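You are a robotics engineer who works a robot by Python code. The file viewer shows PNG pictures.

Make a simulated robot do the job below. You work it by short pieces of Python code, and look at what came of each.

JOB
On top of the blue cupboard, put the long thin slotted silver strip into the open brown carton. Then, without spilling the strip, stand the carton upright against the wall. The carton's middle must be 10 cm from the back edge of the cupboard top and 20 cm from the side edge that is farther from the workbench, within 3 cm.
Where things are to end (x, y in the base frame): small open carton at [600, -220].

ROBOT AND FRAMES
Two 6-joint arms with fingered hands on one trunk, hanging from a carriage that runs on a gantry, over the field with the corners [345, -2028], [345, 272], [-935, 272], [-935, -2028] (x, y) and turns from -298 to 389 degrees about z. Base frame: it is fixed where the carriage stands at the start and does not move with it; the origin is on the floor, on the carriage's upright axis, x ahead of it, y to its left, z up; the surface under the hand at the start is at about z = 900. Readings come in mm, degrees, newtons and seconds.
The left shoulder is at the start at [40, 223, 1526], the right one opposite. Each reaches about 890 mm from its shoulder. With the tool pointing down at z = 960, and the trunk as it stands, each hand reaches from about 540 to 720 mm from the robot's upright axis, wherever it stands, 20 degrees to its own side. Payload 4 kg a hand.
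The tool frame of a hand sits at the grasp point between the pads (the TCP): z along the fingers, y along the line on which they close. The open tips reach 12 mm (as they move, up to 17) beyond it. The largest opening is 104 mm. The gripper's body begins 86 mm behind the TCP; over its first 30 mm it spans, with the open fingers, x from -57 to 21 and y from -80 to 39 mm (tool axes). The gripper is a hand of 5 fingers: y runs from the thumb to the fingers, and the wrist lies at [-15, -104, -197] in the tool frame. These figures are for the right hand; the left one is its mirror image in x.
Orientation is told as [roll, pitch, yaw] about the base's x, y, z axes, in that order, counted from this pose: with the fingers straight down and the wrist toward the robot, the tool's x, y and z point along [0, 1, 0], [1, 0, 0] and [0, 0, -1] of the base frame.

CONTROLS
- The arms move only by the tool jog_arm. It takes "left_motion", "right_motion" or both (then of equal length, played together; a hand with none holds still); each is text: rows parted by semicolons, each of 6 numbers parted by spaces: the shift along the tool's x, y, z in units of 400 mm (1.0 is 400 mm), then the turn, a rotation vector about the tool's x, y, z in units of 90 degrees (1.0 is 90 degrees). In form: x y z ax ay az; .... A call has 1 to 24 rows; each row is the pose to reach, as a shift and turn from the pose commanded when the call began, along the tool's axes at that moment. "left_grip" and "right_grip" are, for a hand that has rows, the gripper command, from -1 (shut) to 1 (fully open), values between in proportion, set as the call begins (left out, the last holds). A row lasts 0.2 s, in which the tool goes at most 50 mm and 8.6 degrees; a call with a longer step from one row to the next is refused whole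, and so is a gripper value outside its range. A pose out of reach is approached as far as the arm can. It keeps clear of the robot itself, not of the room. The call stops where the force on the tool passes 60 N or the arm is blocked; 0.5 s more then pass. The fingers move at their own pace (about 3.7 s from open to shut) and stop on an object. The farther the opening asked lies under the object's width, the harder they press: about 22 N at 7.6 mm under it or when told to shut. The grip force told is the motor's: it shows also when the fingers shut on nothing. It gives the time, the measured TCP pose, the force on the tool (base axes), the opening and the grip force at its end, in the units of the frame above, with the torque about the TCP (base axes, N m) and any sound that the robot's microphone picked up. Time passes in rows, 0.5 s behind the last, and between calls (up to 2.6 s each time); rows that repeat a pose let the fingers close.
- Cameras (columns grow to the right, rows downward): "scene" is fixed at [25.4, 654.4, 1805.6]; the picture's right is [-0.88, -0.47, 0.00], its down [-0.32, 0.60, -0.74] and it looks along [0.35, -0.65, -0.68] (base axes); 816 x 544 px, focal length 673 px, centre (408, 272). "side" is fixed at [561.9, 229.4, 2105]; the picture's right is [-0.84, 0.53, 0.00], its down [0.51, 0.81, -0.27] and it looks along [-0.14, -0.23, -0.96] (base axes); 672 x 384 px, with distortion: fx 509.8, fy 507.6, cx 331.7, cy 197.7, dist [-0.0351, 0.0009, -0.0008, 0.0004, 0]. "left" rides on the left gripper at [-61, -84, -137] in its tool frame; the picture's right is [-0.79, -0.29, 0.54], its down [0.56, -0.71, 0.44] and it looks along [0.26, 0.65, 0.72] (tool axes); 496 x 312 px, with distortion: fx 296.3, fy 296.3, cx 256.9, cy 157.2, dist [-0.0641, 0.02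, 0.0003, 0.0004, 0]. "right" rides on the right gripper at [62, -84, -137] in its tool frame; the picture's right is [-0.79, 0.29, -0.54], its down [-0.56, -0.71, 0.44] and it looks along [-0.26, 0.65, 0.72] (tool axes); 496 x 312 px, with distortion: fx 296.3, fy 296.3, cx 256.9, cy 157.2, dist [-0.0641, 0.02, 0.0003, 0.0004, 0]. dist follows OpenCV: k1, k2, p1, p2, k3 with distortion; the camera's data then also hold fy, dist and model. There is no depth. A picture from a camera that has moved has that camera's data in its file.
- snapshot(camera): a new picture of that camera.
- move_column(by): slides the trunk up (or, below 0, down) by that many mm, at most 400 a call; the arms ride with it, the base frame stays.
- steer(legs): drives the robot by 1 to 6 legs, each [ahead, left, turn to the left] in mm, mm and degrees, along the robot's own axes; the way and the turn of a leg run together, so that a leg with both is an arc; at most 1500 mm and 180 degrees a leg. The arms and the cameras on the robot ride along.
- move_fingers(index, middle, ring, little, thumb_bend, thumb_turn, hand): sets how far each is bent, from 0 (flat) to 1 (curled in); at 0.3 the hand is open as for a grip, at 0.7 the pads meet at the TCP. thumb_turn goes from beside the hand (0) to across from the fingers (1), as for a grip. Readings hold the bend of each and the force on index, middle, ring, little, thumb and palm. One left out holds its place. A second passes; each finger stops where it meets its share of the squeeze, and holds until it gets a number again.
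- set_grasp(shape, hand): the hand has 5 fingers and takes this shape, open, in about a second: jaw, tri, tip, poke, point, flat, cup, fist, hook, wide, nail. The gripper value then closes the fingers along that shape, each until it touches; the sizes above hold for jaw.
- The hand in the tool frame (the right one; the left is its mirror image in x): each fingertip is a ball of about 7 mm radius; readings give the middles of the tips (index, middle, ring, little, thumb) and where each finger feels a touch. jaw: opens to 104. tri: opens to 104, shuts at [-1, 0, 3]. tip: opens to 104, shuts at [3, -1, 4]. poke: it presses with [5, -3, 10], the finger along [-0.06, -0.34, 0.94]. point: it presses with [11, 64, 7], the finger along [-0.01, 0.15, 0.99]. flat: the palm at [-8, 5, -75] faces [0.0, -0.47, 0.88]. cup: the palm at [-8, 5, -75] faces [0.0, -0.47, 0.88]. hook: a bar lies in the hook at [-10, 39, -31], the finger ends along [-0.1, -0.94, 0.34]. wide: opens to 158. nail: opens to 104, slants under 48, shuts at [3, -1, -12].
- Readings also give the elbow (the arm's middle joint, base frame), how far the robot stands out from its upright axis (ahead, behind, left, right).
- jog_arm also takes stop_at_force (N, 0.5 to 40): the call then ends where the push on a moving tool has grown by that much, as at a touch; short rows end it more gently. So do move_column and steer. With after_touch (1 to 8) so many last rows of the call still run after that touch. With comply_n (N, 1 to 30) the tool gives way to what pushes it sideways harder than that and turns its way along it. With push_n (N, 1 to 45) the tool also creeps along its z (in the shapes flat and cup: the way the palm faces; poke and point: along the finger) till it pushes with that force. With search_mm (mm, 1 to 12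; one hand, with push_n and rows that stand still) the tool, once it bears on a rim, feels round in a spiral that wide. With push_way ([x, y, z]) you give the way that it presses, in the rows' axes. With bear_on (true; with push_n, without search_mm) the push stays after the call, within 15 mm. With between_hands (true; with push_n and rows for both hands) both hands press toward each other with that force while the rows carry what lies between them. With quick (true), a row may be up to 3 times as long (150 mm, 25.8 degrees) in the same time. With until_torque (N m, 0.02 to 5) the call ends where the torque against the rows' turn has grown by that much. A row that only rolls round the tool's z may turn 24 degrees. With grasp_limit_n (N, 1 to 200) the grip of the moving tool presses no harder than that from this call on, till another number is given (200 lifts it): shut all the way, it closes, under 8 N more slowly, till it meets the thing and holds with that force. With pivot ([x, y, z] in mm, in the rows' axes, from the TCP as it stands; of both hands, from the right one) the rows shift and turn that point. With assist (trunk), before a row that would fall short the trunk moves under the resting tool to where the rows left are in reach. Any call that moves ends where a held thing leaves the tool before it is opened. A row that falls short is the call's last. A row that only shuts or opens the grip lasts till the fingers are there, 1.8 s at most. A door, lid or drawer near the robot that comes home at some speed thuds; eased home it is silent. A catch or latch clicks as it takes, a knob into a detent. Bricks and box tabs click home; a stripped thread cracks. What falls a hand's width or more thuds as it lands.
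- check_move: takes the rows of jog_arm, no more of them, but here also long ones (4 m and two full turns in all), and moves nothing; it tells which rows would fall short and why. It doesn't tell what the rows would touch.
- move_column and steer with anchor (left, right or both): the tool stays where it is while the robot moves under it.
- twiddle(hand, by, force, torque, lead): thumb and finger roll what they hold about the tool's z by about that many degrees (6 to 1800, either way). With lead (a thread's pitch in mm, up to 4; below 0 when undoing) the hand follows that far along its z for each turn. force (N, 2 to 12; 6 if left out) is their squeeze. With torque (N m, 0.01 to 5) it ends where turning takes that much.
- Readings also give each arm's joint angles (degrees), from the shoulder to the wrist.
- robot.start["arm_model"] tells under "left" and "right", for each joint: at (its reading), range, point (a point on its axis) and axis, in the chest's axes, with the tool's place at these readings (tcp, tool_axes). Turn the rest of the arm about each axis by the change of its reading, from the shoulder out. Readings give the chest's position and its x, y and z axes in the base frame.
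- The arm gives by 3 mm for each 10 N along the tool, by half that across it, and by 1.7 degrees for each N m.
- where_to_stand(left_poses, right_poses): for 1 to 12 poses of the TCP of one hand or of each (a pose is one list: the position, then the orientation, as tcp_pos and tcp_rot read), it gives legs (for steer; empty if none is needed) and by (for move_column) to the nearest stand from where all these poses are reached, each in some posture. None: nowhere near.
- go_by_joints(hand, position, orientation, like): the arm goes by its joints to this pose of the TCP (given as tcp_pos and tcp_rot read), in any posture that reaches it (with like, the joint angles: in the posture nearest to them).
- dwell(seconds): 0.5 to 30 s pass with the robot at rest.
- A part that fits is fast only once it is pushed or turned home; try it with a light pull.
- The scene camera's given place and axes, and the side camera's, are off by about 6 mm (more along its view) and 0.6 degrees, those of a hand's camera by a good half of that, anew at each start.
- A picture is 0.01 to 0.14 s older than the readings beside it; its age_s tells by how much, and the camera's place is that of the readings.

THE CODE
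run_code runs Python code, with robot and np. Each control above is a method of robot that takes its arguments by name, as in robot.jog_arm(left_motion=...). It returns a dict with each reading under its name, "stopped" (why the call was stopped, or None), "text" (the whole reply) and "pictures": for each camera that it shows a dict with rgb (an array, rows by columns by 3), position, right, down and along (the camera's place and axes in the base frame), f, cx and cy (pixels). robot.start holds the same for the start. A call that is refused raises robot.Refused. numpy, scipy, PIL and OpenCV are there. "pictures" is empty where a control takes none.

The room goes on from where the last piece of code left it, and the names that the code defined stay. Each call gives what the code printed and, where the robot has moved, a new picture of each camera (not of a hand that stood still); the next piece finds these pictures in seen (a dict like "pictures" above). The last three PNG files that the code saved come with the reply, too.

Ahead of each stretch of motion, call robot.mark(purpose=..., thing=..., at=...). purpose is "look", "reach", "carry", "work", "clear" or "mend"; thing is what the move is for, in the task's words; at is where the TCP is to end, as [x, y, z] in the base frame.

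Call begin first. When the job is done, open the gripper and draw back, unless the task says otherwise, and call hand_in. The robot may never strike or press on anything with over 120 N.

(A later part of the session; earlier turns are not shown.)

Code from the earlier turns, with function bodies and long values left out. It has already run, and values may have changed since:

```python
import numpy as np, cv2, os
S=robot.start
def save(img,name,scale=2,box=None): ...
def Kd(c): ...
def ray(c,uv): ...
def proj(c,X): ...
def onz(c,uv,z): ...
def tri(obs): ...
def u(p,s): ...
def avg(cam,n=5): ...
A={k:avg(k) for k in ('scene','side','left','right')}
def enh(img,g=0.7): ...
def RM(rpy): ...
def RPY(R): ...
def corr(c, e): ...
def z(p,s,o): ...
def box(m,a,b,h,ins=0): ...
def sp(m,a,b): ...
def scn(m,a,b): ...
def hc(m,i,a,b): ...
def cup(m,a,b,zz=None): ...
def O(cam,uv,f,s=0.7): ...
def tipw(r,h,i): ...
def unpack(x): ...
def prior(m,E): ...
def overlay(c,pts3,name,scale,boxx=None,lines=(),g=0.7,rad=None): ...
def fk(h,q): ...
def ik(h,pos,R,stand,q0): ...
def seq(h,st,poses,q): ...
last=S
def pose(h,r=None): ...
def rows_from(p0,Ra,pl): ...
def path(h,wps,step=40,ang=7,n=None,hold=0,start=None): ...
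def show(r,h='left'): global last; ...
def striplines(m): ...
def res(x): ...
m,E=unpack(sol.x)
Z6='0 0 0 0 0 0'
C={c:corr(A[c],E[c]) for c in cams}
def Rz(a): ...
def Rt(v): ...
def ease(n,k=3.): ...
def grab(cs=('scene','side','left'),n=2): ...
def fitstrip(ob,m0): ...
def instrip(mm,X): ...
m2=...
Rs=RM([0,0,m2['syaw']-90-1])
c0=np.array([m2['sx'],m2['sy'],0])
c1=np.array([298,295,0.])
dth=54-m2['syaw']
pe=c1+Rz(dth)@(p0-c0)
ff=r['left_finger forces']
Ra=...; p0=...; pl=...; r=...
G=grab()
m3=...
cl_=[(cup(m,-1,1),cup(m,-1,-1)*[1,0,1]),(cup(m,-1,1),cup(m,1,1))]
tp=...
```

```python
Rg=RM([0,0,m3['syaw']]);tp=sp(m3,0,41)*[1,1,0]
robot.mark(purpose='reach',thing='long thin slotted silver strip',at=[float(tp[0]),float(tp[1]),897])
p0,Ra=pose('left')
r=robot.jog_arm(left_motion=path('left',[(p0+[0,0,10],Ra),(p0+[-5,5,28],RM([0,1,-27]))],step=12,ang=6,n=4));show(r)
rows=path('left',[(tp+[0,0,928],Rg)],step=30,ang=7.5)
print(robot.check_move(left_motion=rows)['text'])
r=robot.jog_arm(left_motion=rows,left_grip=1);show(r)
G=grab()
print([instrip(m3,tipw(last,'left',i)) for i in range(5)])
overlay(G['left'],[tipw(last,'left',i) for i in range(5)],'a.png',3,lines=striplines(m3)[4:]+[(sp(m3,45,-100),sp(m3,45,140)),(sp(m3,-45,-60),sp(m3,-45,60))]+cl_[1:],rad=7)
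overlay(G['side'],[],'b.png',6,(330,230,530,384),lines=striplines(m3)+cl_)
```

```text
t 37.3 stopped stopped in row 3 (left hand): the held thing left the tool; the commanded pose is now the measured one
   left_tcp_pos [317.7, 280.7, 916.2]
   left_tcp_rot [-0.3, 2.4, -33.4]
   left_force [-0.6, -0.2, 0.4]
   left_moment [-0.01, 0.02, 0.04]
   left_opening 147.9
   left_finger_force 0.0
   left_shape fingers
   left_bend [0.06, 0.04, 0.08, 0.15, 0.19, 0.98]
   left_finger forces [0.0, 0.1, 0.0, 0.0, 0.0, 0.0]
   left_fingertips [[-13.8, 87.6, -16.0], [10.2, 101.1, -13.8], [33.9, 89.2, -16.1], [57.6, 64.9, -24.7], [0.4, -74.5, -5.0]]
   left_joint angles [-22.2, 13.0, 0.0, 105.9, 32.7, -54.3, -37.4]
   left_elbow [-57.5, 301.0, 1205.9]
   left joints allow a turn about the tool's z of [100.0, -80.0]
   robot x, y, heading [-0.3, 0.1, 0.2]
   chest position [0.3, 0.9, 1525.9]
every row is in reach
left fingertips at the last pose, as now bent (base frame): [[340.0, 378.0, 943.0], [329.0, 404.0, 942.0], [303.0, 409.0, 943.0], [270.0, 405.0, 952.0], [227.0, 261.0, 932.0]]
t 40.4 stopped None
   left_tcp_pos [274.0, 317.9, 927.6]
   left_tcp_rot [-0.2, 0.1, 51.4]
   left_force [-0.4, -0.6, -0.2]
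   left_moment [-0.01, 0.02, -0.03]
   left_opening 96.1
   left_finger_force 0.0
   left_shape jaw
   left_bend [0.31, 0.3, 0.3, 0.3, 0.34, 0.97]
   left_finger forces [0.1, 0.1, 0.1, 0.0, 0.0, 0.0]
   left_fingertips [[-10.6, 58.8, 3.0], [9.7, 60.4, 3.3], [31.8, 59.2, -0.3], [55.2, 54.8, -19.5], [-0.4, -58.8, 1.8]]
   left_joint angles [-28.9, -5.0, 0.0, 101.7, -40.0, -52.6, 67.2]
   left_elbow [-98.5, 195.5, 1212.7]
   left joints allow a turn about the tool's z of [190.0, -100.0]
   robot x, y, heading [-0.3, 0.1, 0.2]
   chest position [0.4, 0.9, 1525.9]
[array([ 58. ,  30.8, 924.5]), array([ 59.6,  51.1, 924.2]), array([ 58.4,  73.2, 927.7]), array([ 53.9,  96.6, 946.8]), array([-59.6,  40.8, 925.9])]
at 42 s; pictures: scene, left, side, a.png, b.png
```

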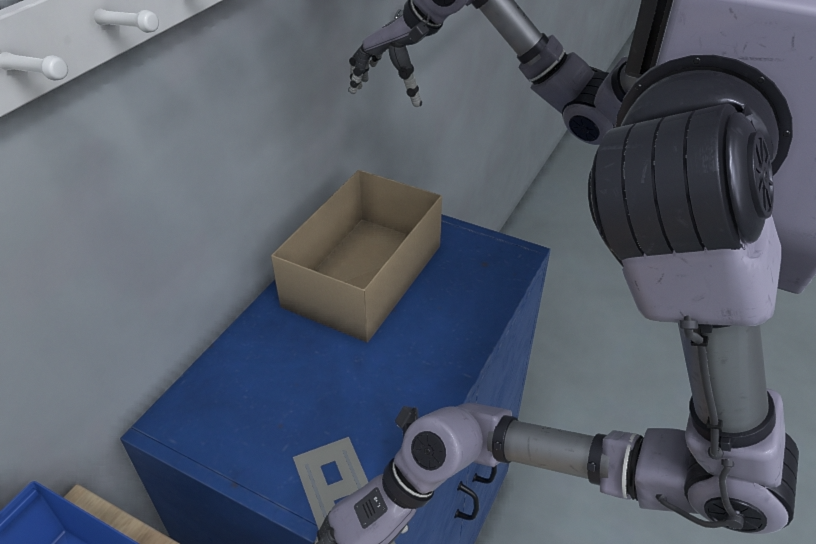

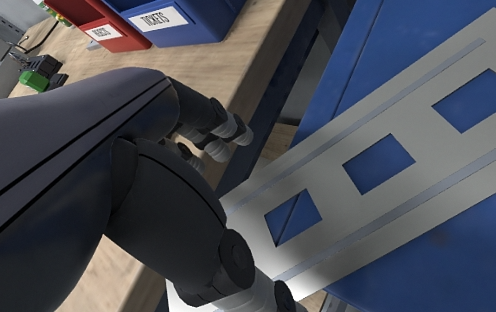

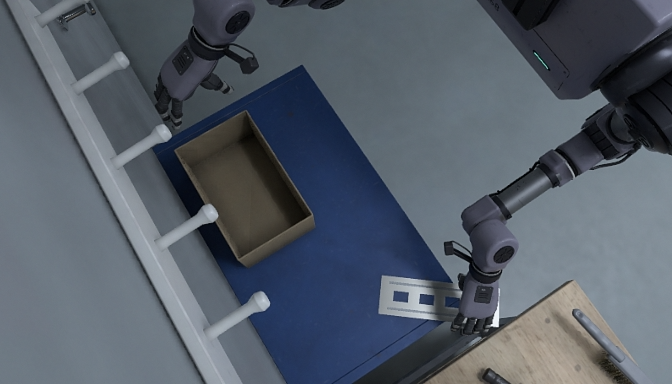

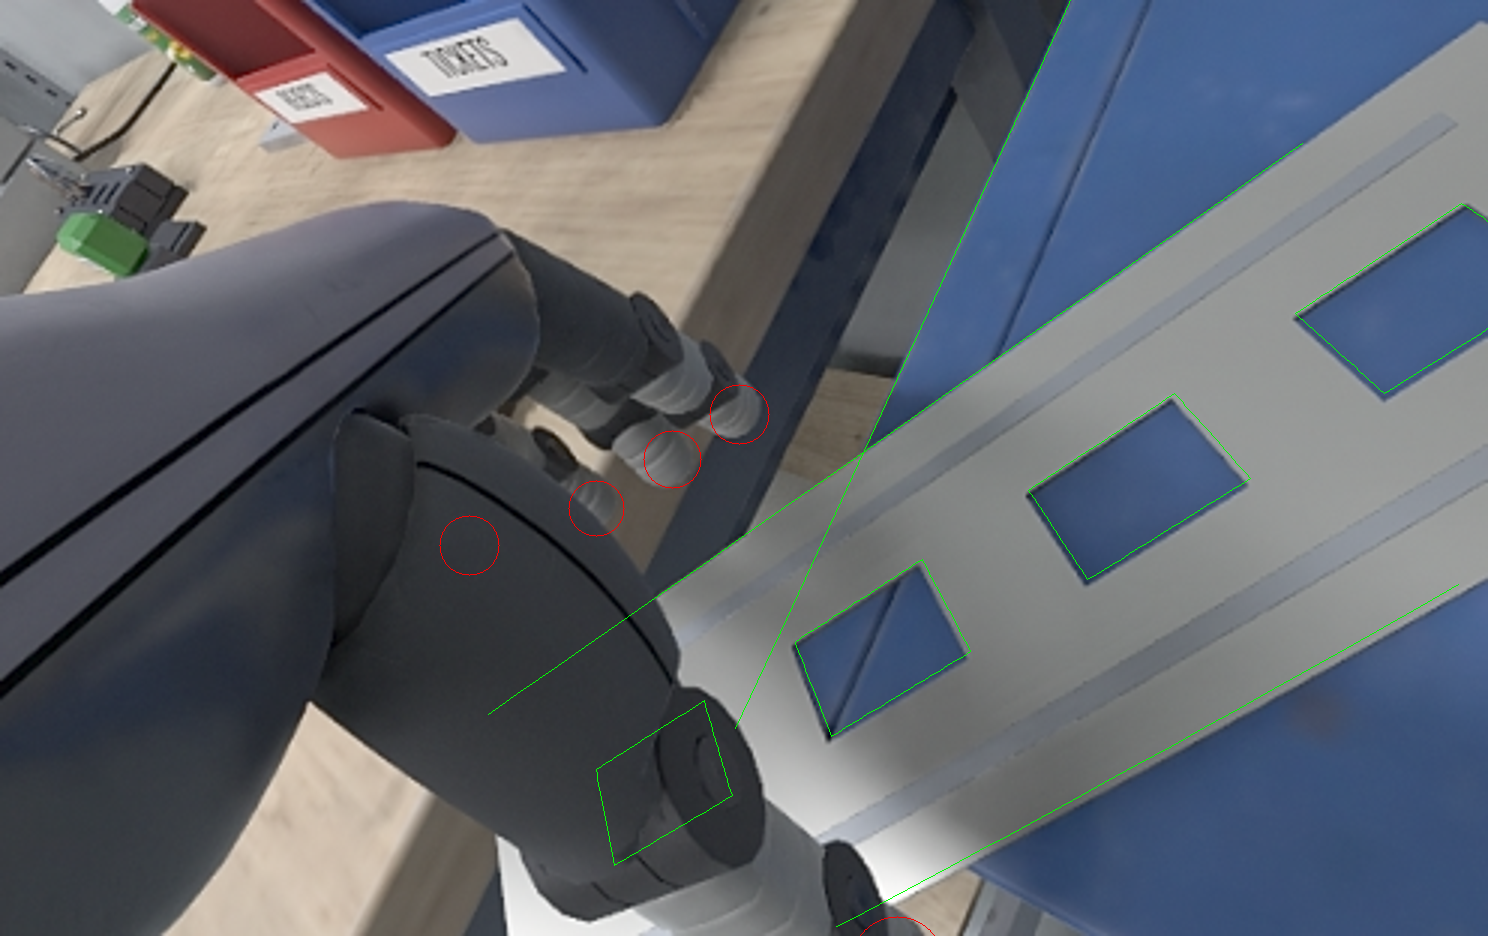

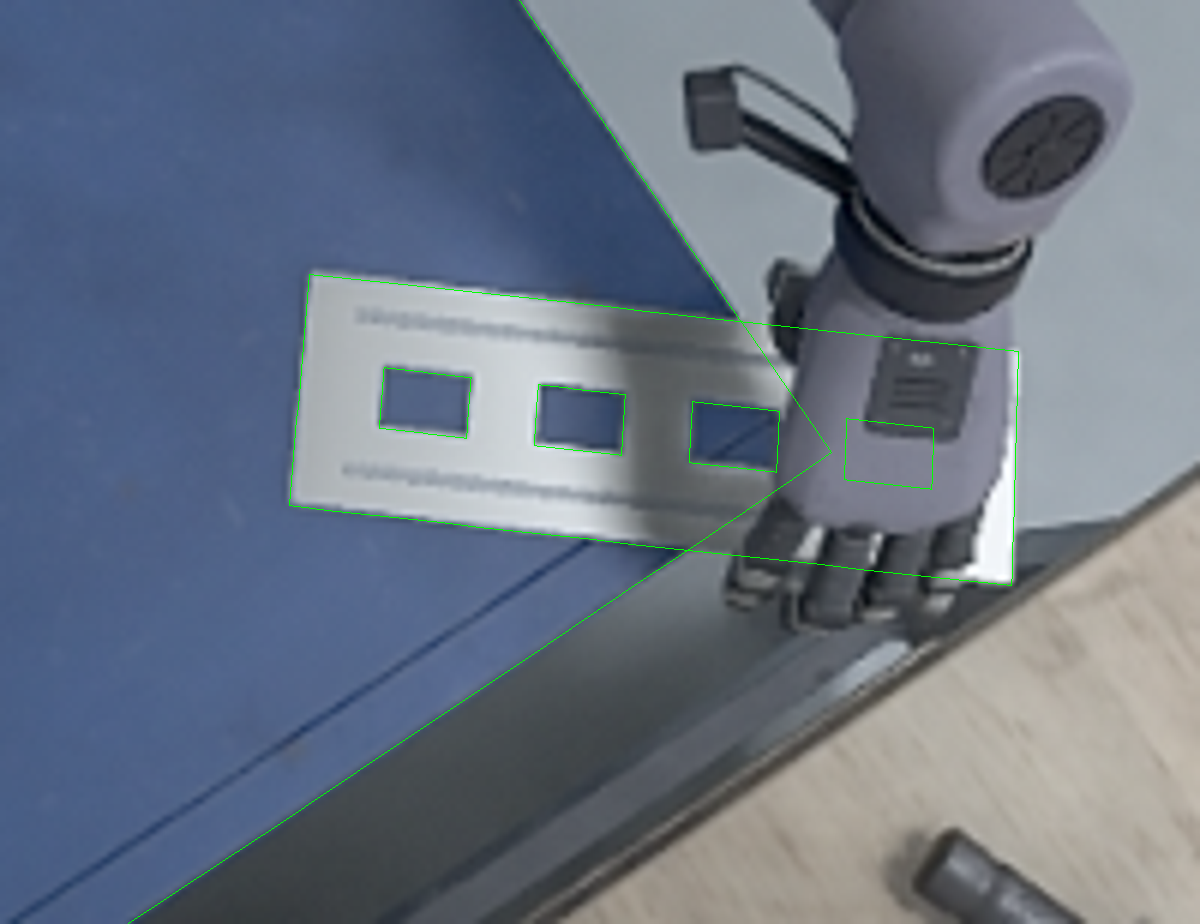

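```python
tp=sp(m3,-1.5,41)*[1,1,0]+[0,0,895.5]
r=robot.jog_arm(left_motion=path('left',[(tp,Rg)],n=5),stop_at_force=3);show(r)
if r['stopped'] is None:
    r=robot.jog_arm(left_motion='; '.join([Z6]*4),left_grip=-1,grasp_limit_n=16);show(r)
    G=grab()
    overlay(G['left'],[tipw(last,'left',i) for i in range(5)],'a.png',3,lines=striplines(m3)[4:]+[(sp(m3,45,-100),sp(m3,45,140)),(sp(m3,-45,-60),sp(m3,-45,60))],rad=7)
```

```text
t 45.6 stopped None
   left_tcp_pos [272.3, 319.3, 896.4]
   left_tcp_rot [0.4, -0.1, 51.2]
   left_force [-0.3, -0.4, 0.7]
   left_moment [0.03, 0.0, -0.01]
   left_opening 96.1
   left_finger_force 0.1
   left_shape jaw
   left_bend [0.31, 0.3, 0.3, 0.3, 0.34, 0.97]
   left_finger forces [0.1, 0.0, 0.0, 0.0, 0.1, 0.0]
   left_fingertips [[-10.6, 58.8, 3.0], [9.7, 60.4, 3.3], [31.8, 59.2, -0.3], [55.2, 54.8, -19.5], [-0.4, -58.8, 1.8]]
   left_joint angles [-27.4, -4.2, 0.0, 94.0, -43.0, -48.5, 72.5]
   left_elbow [-87.8, 197.3, 1206.3]
   left joints allow a turn about the tool's z of [210.0, -120.0]
   robot x, y, heading [-0.3, 0.1, 0.2]
   chest position [0.4, 0.9, 1525.9]
t 48.2 stopped None
   left_tcp_pos [272.5, 319.2, 896.5]
   left_tcp_rot [0.3, -0.1, 51.1]
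   left_force [0.5, -0.4, 0.1]
   left_mean force [0.02, 0.02, 0.06]
   left_moment [-0.01, -0.04, 0.02]
   left_opening 80.0
   left_finger_force 15.9
   left_shape jaw
   left_bend [0.36, 0.4, 0.37, 0.4, 0.41, 0.99]
   left_finger forces [10.1, 5.1, 2.1, 0.2, 17.3, 0.0]
   left_fingertips [[-10.0, 50.8, 4.0], [10.2, 45.4, 4.3], [30.1, 51.5, 0.0], [53.5, 44.4, -12.7], [0.1, -46.7, 2.6]]
   left_touch [[-11.0, 46.9, -7.2], [9.8, 46.8, -5.9], [31.3, 46.3, -5.5], None, [0.1, -43.1, -5.0]]
   left_joint angles [-27.4, -4.2, 0.0, 94.0, -42.9, -48.5, 72.4]
   left_elbow [-87.8, 197.3, 1206.3]
   left joints allow a turn about the tool's z of [210.0, -120.0]
   robot x, y, heading [-0.3, 0.1, 0.2]
   chest position [0.5, 0.9, 1525.9]
at 48 s; pictures: scene, left, side, a.png
```

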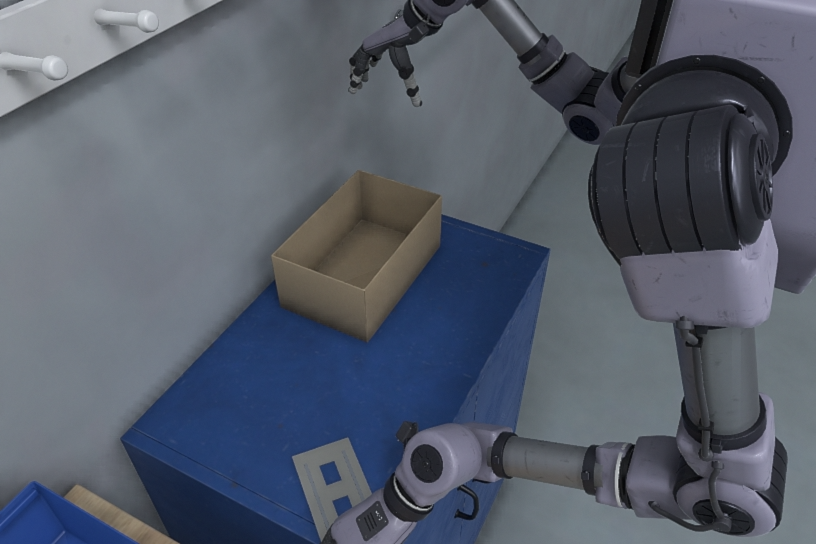

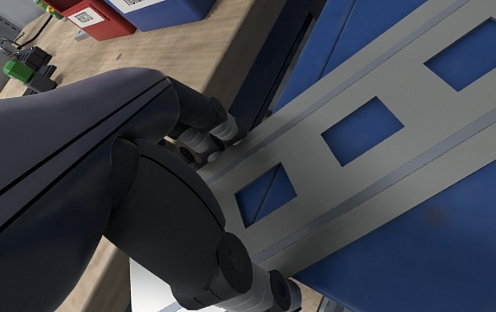

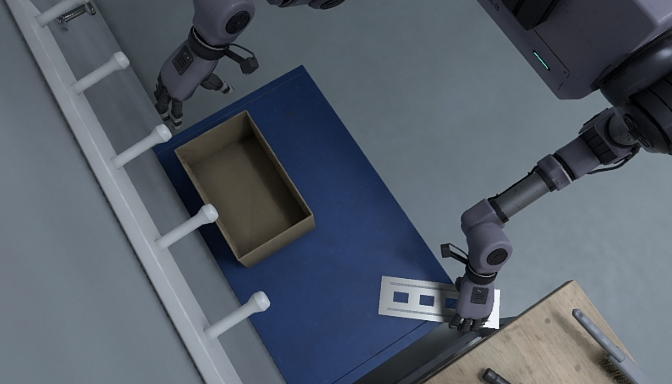

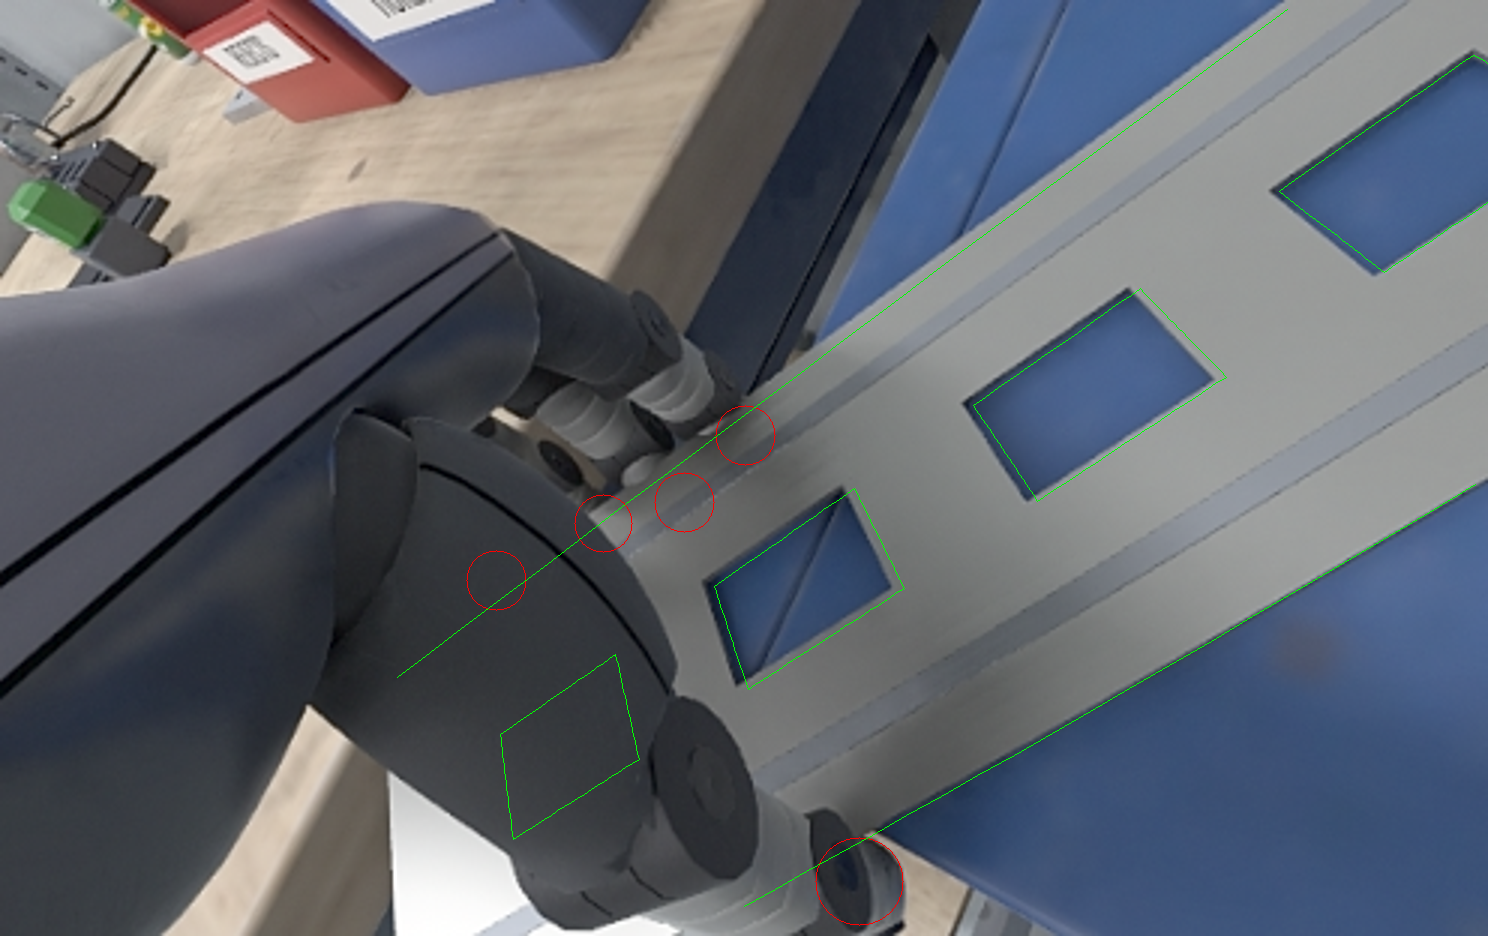

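```python
robot.mark(purpose='carry',thing='long thin slotted silver strip',at=[556,-121,920])
rG=last;GG=G
p0,Ra=pose('left')
r=robot.jog_arm(left_motion=path('left',[(p0+[0,0,35],Ra)],n=5));show(r)
G=grab()
a=GG['left']['rgb'];b=G['left']['rgb']
save(enh(b),'a.png',3)
save(enh(G['scene']['rgb']),'b.png',5,(260,380,470,544))
```

```text
t 49.6 stopped stopped in row 5 (left hand): the held thing left the tool; the commanded pose is now the measured one
   left_tcp_pos [274.3, 319.1, 932.6]
   left_tcp_rot [0.3, -0.1, 51.1]
   left_force [-0.6, 0.2, -0.3]
   left_moment [-0.01, -0.03, -0.01]
   left_opening 50.9
   left_finger_force 0.1
   left_shape jaw
   left_bend [0.45, 0.49, 0.39, 0.46, 0.57, 1.0]
   left_finger forces [0.1, 0.0, 0.1, 0.0, 0.1, 0.0]
   left_fingertips [[-8.9, 39.2, 4.1], [10.0, 34.3, 3.7], [29.5, 46.6, 0.6], [51.3, 38.4, -12.4], [-0.5, -22.7, 2.0]]
   left_joint angles [-28.8, -5.4, 0.0, 102.3, -40.2, -53.4, 66.3]
   left_elbow [-98.4, 189.1, 1210.5]
   left joints allow a turn about the tool's z of [180.0, -100.0]
   robot x, y, heading [-0.3, 0.1, 0.2]
   chest position [0.5, 0.9, 1525.9]
at 51 s; pictures: scene, left, side, a.png, b.png
```

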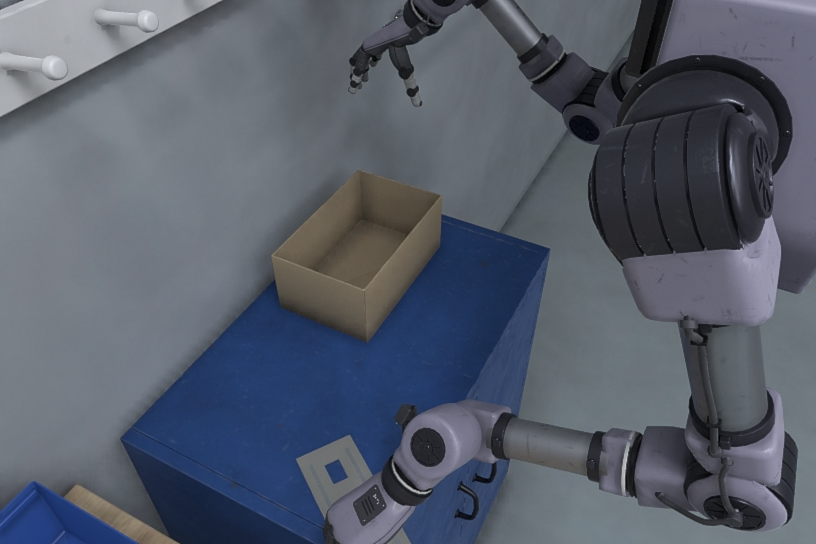

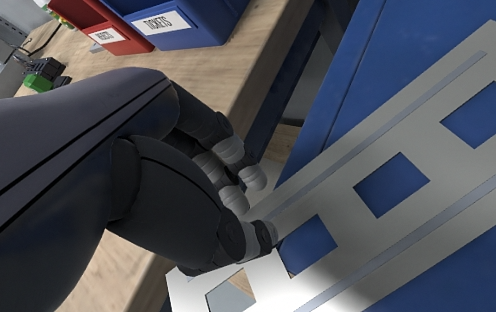

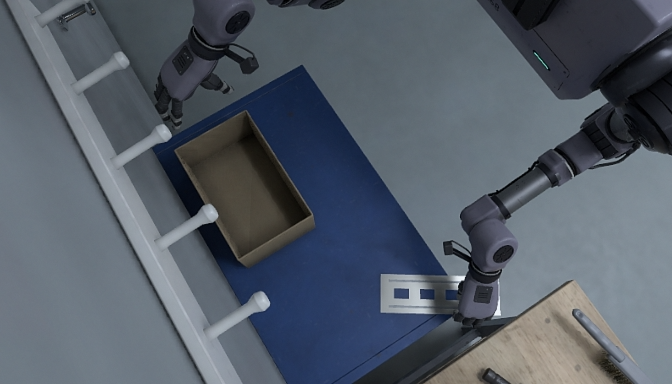

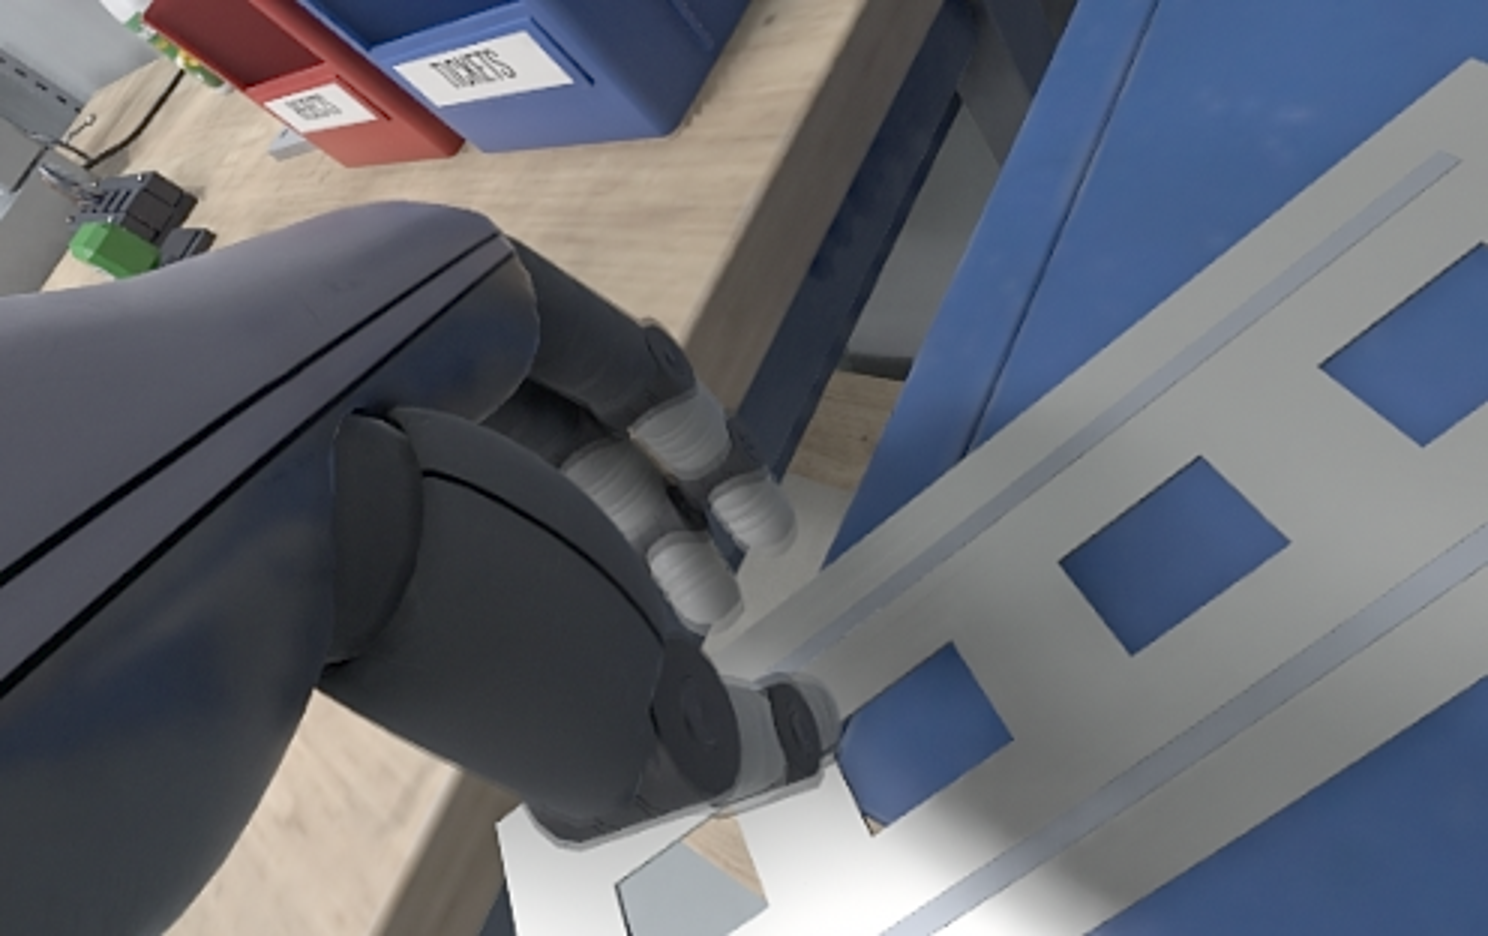

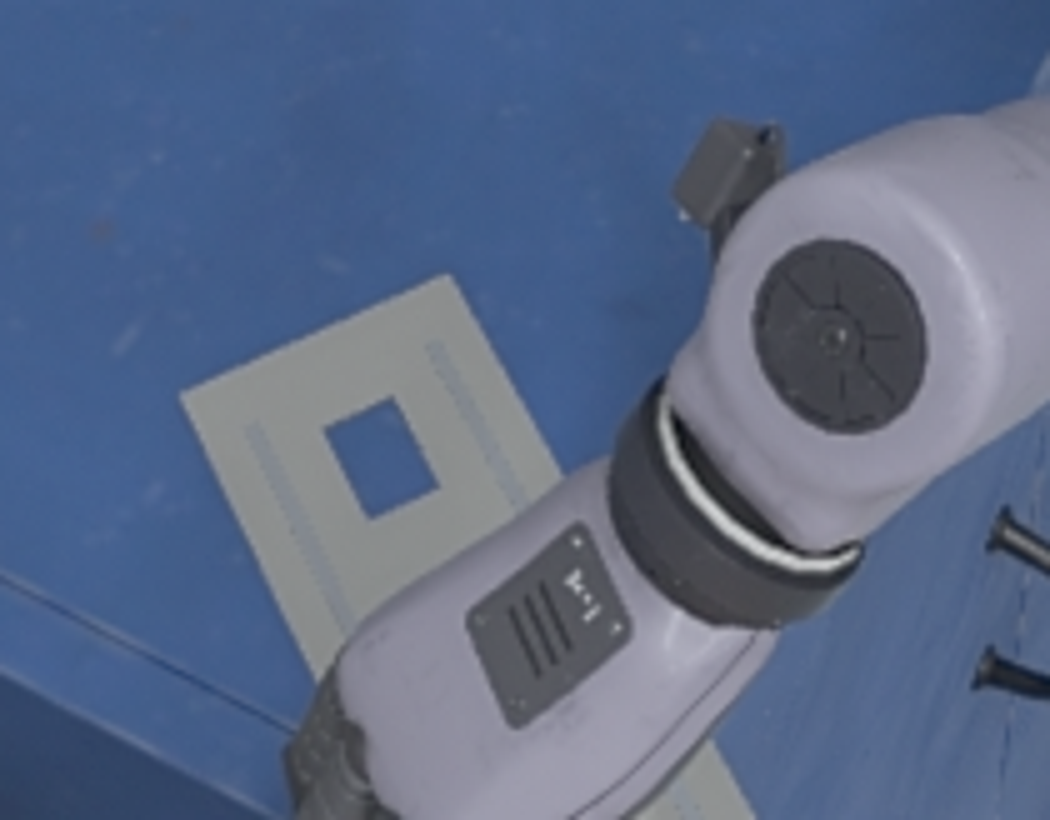

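```python
G=grab()
m4=fitstrip([(G['left'],u((1058,563),3),(1,1,1)),(G['left'],u((1199,455),3),(1,1,-1)),(G['left'],u((1292,541),3),(1,-1,-1)),(G['left'],u((1133,657),3),(1,-1,1)),(G['left'],u((1474,57),3),(1,-1)),(G['side'],(380.7,274),(-1,-1)),(G['side'],(380.7,312),(1,-1)),(G['scene'],z((178,396),5,(260,380)),(1,-1)),(G['scene'],z((449,273),5,(260,380)),(-1,-1))],m3)
print([scn(m4,*a).round(0) for a in [(1,1),(-1,1),(1,-1),(-1,-1)]])
for s in (40,50,55,60,70):
    Rg=RM([0,0,m4['syaw']]);tp=sp(m4,0,s)
    print(s,[(tp+Rg@np.array(t))[:2].round(0) for t in ([-10,52,0],[-10,42,0],[0,-53,0],[0,-40,0])])
def onplane_tool(c,uv,h,r,xt):
    p,R=pose(h,r);o,d=ray(c,uv);o=R.T@(o-p);d=R.T@d;return (o+d*(xt-o[0])/d[0]).round(1)
for n,p,xt in [('th tip',(652,585),0),('th IP near',(607,500),9),('th MCP near',(555,350),11),('ix tip',(141,482),11),('ix DIP',(145,428),18),('ix PIP',(180,332),18)]:
    print(n,onplane_tool(C['scene'],z(p,8,(335,30)),'right',S,xt))
overlay(G['left'],[],'a.png',3,lines=striplines(m4)[4:]+[(sp(m4,45,-100),sp(m4,45,140)),(sp(m4,-45,-50),sp(m4,-45,30))]+cl_[1:],rad=7)
save(enh(GG['left']['rgb'],.55),'b.png',7,(160,110,330,312))
save(enh(A['scene']['rgb'],.55),'c.png',12,(340,35,435,115))
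```

```text
strip [294.8 280.5  56.1] res [-0.  -0.2  1.1 -0.3  0.2 -0.1 -0.4 -0.3 -1.2  0.1 -0.1 -1.1 -0.2 -0.3
  1.1 -0.3  0.9 -0.1]
[array([204., 396., 903.]), array([154., 321., 903.]), array([436., 240., 903.]), array([386., 165., 903.])]
40 [array([299., 340.]), array([293., 332.]), array([232., 259.]), array([239., 270.])]
50 [array([291., 346.]), array([285., 338.]), array([224., 264.]), array([231., 275.])]
55 [array([286., 349.]), array([281., 340.]), array([220., 267.]), array([227., 278.])]
60 [array([282., 351.]), array([277., 343.]), array([215., 270.]), array([223., 281.])]
70 [array([274., 357.]), array([268., 349.]), array([207., 275.]), array([214., 286.])]
th tip [  0.  -59.5   2.7]
th IP near [  9.  -53.5 -19.5]
th MCP near [ 11.  -42.6 -50.9]
ix tip [11.  58.3  2.5]
ix DIP [ 18.   51.9 -14.8]
ix PIP [ 18.   41.9 -38.7]
at 51 s; pictures: a.png, b.png, c.png
```

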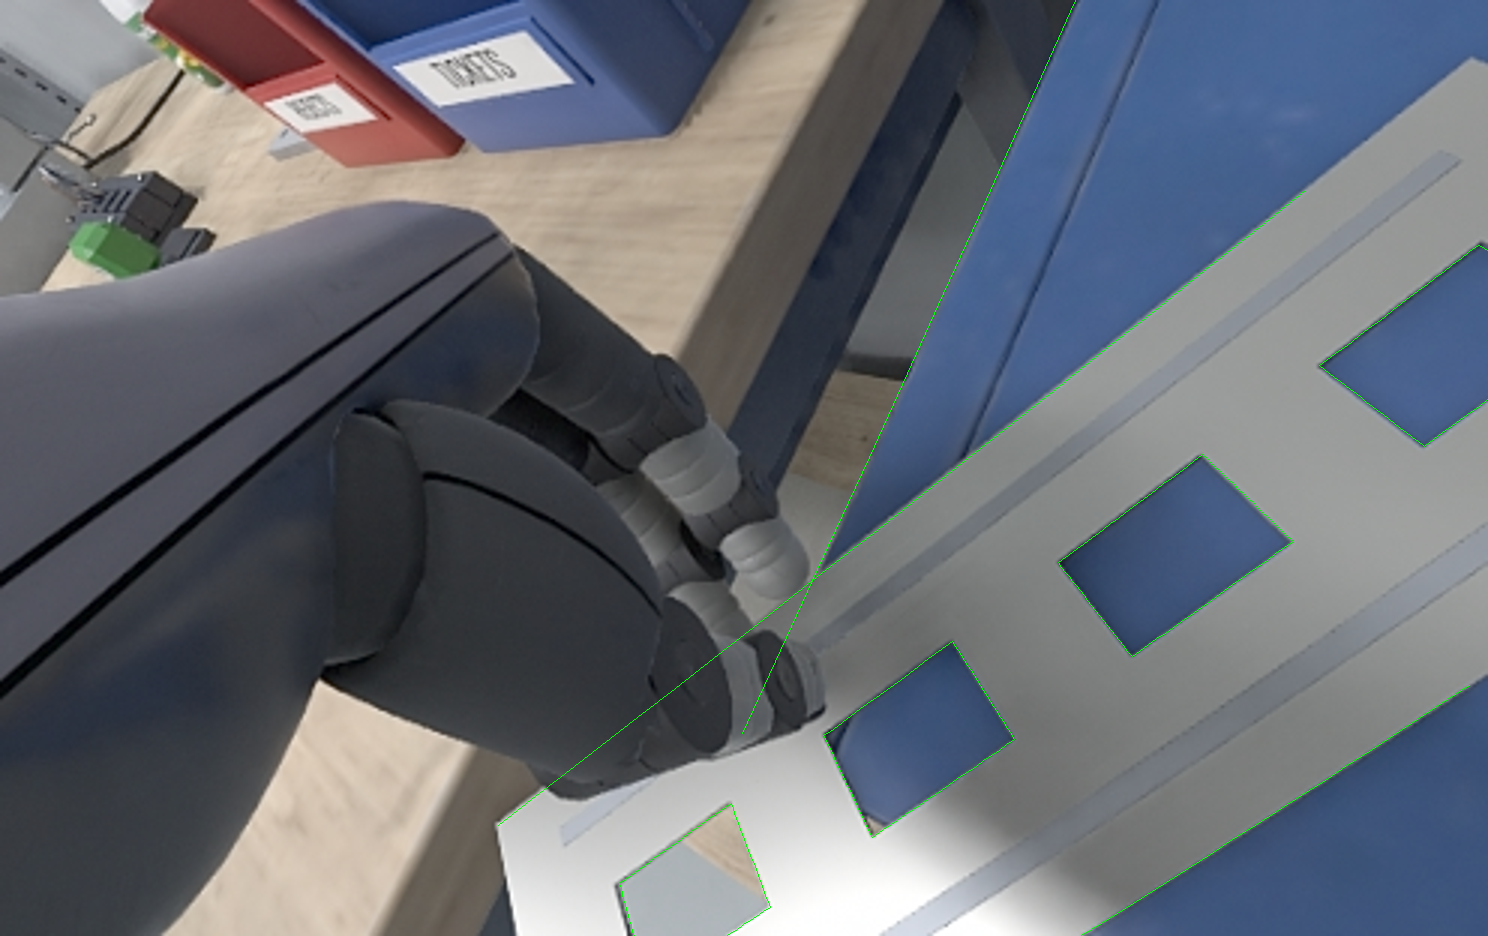

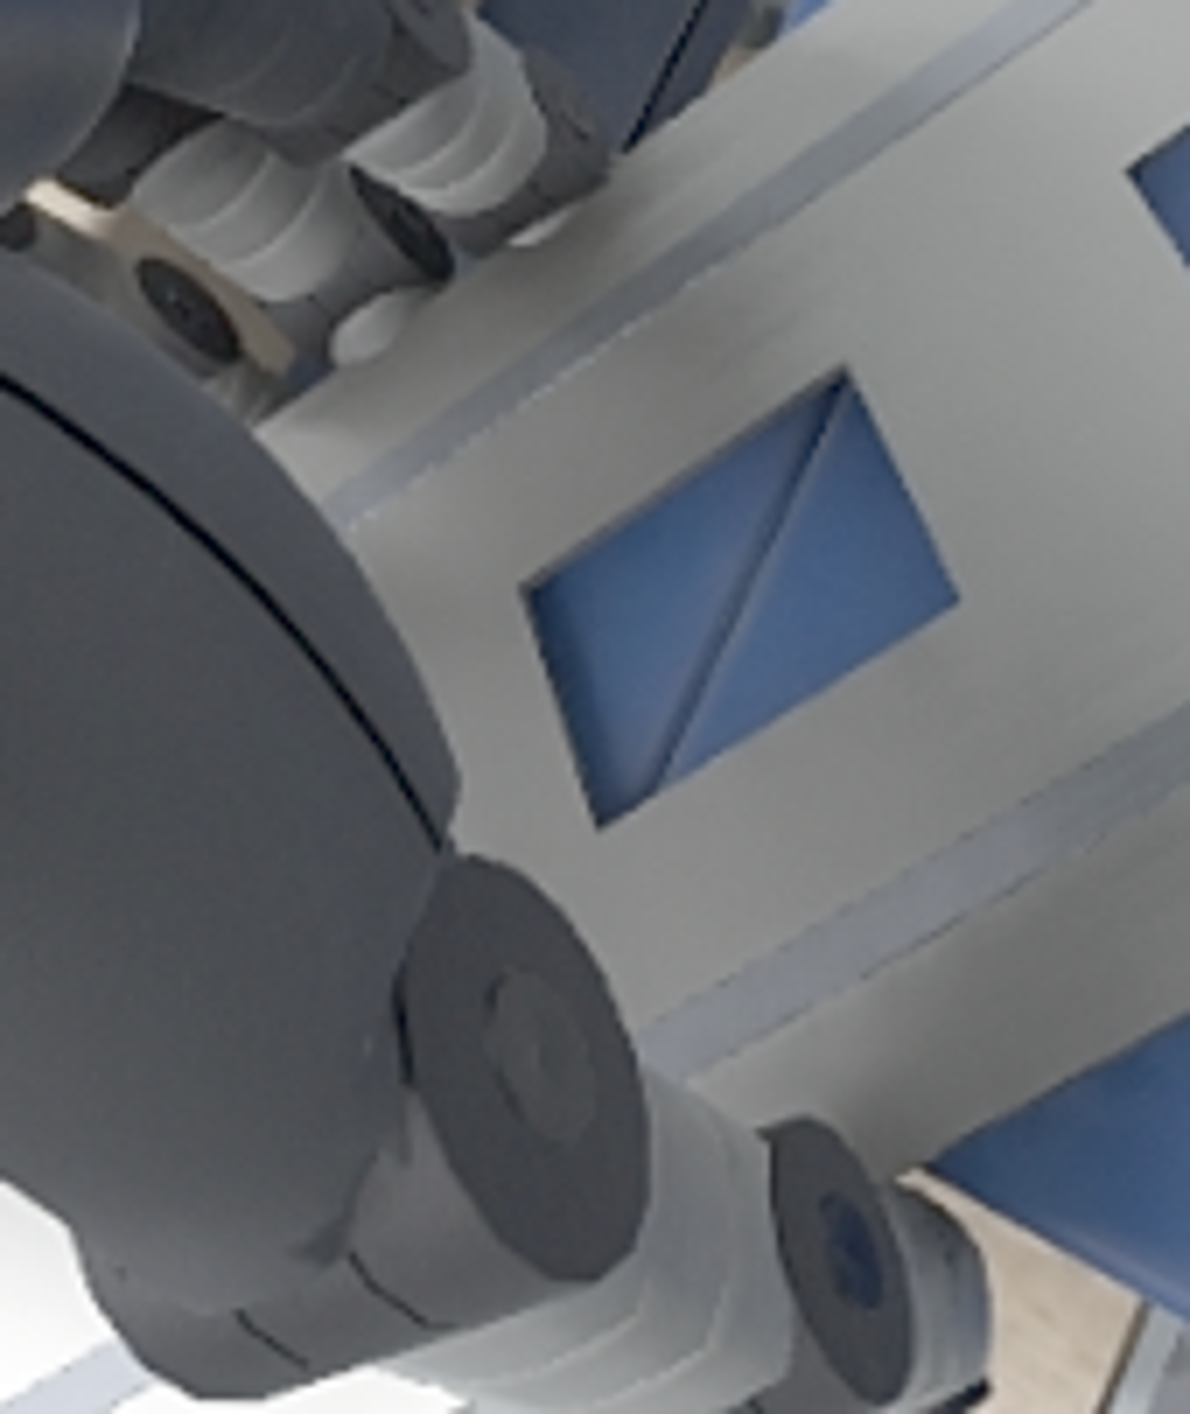

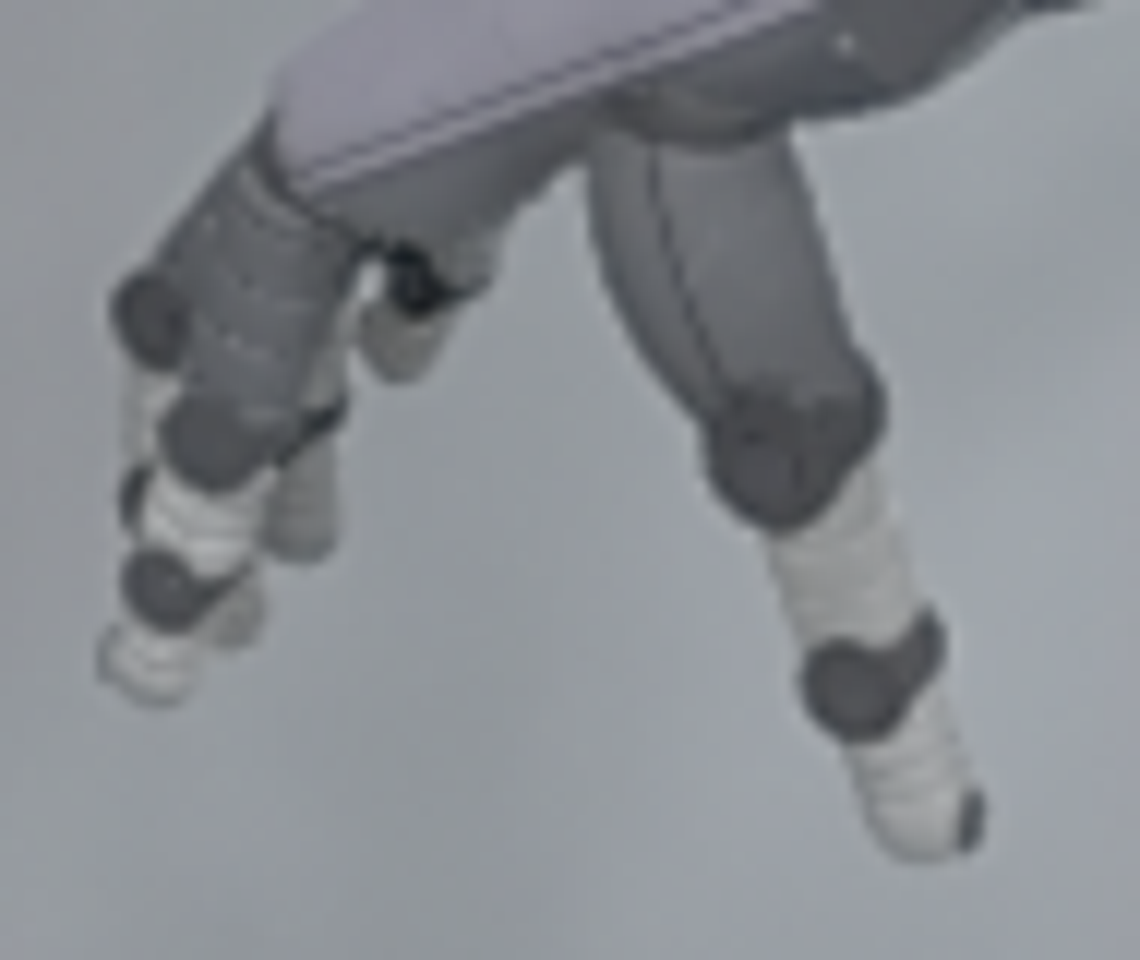

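```python
Rg=RM([0,0,m4['syaw']]);tp=sp(m4,-1,52)*[1,1,0]
robot.mark(purpose='mend',thing='long thin slotted silver strip',at=[float(tp[0]),float(tp[1]),896])
r=robot.jog_arm(left_motion=path('left',[(tp+[0,0,922],Rg)],n=9),left_grip=1);show(r)
print([instrip(m4,tipw(last,'left',i)) for i in range(5)])
ft=r['left_fingertips']
if ft[0][1]>56 and ft[4][1]<-57 and ft[1][1]>56:
    r=robot.jog_arm(left_motion=path('left',[(tp+[0,0,895.5],Rg)],n=4),stop_at_force=3);show(r)
    if r['stopped'] is None:
        r=robot.jog_arm(left_motion='; '.join([Z6]*4),left_grip=-1,grasp_limit_n=7);show(r)
        G=grab();GG=G
        save(enh(G['left']['rgb'],.55),'b.png',7,(160,110,330,312))
```

```text
t 53.5 stopped None
   left_tcp_pos [251.7, 308.9, 920.8]
   left_tcp_rot [0.1, 0.0, 55.9]
   left_force [-0.1, -1.0, 0.2]
   left_moment [0.01, 0.02, 0.02]
   left_opening 96.8
   left_finger_force 0.0
   left_shape jaw
   left_bend [0.3, 0.3, 0.3, 0.33, 0.34, 0.98]
   left_finger forces [0.0, 0.0, 0.0, 0.1, 0.0, 0.0]
   left_fingertips [[-11.2, 58.5, 3.7], [10.2, 58.7, 4.3], [31.4, 58.7, 0.2], [53.1, 52.1, -17.1], [-0.3, -59.1, 1.7]]
   left_joint angles [-31.1, -7.7, 0.0, 100.8, -45.1, -52.6, 73.6]
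   left_elbow [-109.3, 178.7, 1220.8]
   left joints allow a turn about the tool's z of [190.0, -20.0]
   robot x, y, heading [-0.3, 0.1, 0.2]
   chest position [0.5, 0.9, 1525.9]
[array([ 58. ,  40.2, 917.1]), array([ 58.3,  61.6, 916.5]), array([ 58.4,  82.8, 920.7]), array([ 51.9, 104.5, 938. ]), array([-59.5,  51.6, 919.1])]
t 55.1 stopped None
   left_tcp_pos [252.1, 307.4, 897.6]
   left_tcp_rot [0.0, 0.0, 56.5]
   left_force [0.3, -0.1, -0.2]
   left_moment [0.03, 0.02, -0.02]
   left_opening 96.8
   left_finger_force 0.0
   left_shape jaw
   left_bend [0.3, 0.3, 0.3, 0.33, 0.34, 0.98]
   left_finger forces [0.1, 0.1, 0.0, 0.0, 0.0, 0.1]
   left_fingertips [[-11.2, 58.5, 3.7], [10.2, 58.7, 4.3], [31.4, 58.7, 0.2], [53.1, 52.1, -17.1], [-0.3, -59.1, 1.7]]
   left_joint angles [-29.7, -7.0, 0.0, 94.9, -47.2, -49.9, 78.4]
   left_elbow [-103.7, 183.9, 1217.1]
   left joints allow a turn about the tool's z of [210.0, -110.0]
   robot x, y, heading [-0.3, 0.1, 0.2]
   chest position [0.5, 0.9, 1525.9]
t 57.2 stopped None
   left_tcp_pos [251.9, 307.5, 897.5]
   left_tcp_rot [0.0, 0.0, 56.5]
   left_force [-0.4, -0.3, 0.6]
   left_mean force [0.14, -0.21, 0.06]
   left_moment [-0.05, -0.04, -0.01]
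   left_opening 80.8
   left_finger_force 7.3
   left_shape jaw
   left_bend [0.36, 0.39, 0.37, 0.41, 0.4, 0.99]
   left_finger forces [3.8, 2.5, 1.3, 0.1, 7.7, 0.0]
   left_fingertips [[-9.7, 51.1, 3.6], [9.8, 47.1, 5.0], [30.2, 49.8, -0.1], [52.5, 43.8, -13.2], [-0.3, -47.5, 3.6]]
   left_touch [[-11.8, 46.0, -4.9], [9.4, 46.3, -4.7], [29.8, 45.8, -5.4], None, [0.7, -44.4, -2.7]]
   left_joint angles [-29.7, -6.9, 0.0, 94.9, -47.1, -49.9, 78.4]
   left_elbow [-103.7, 183.9, 1217.1]
   left joints allow a turn about the tool's z of [210.0, -110.0]
   robot x, y, heading [-0.3, 0.1, 0.2]
   chest position [0.5, 0.9, 1525.9]
at 57 s; pictures: scene, left, side, b.png
```

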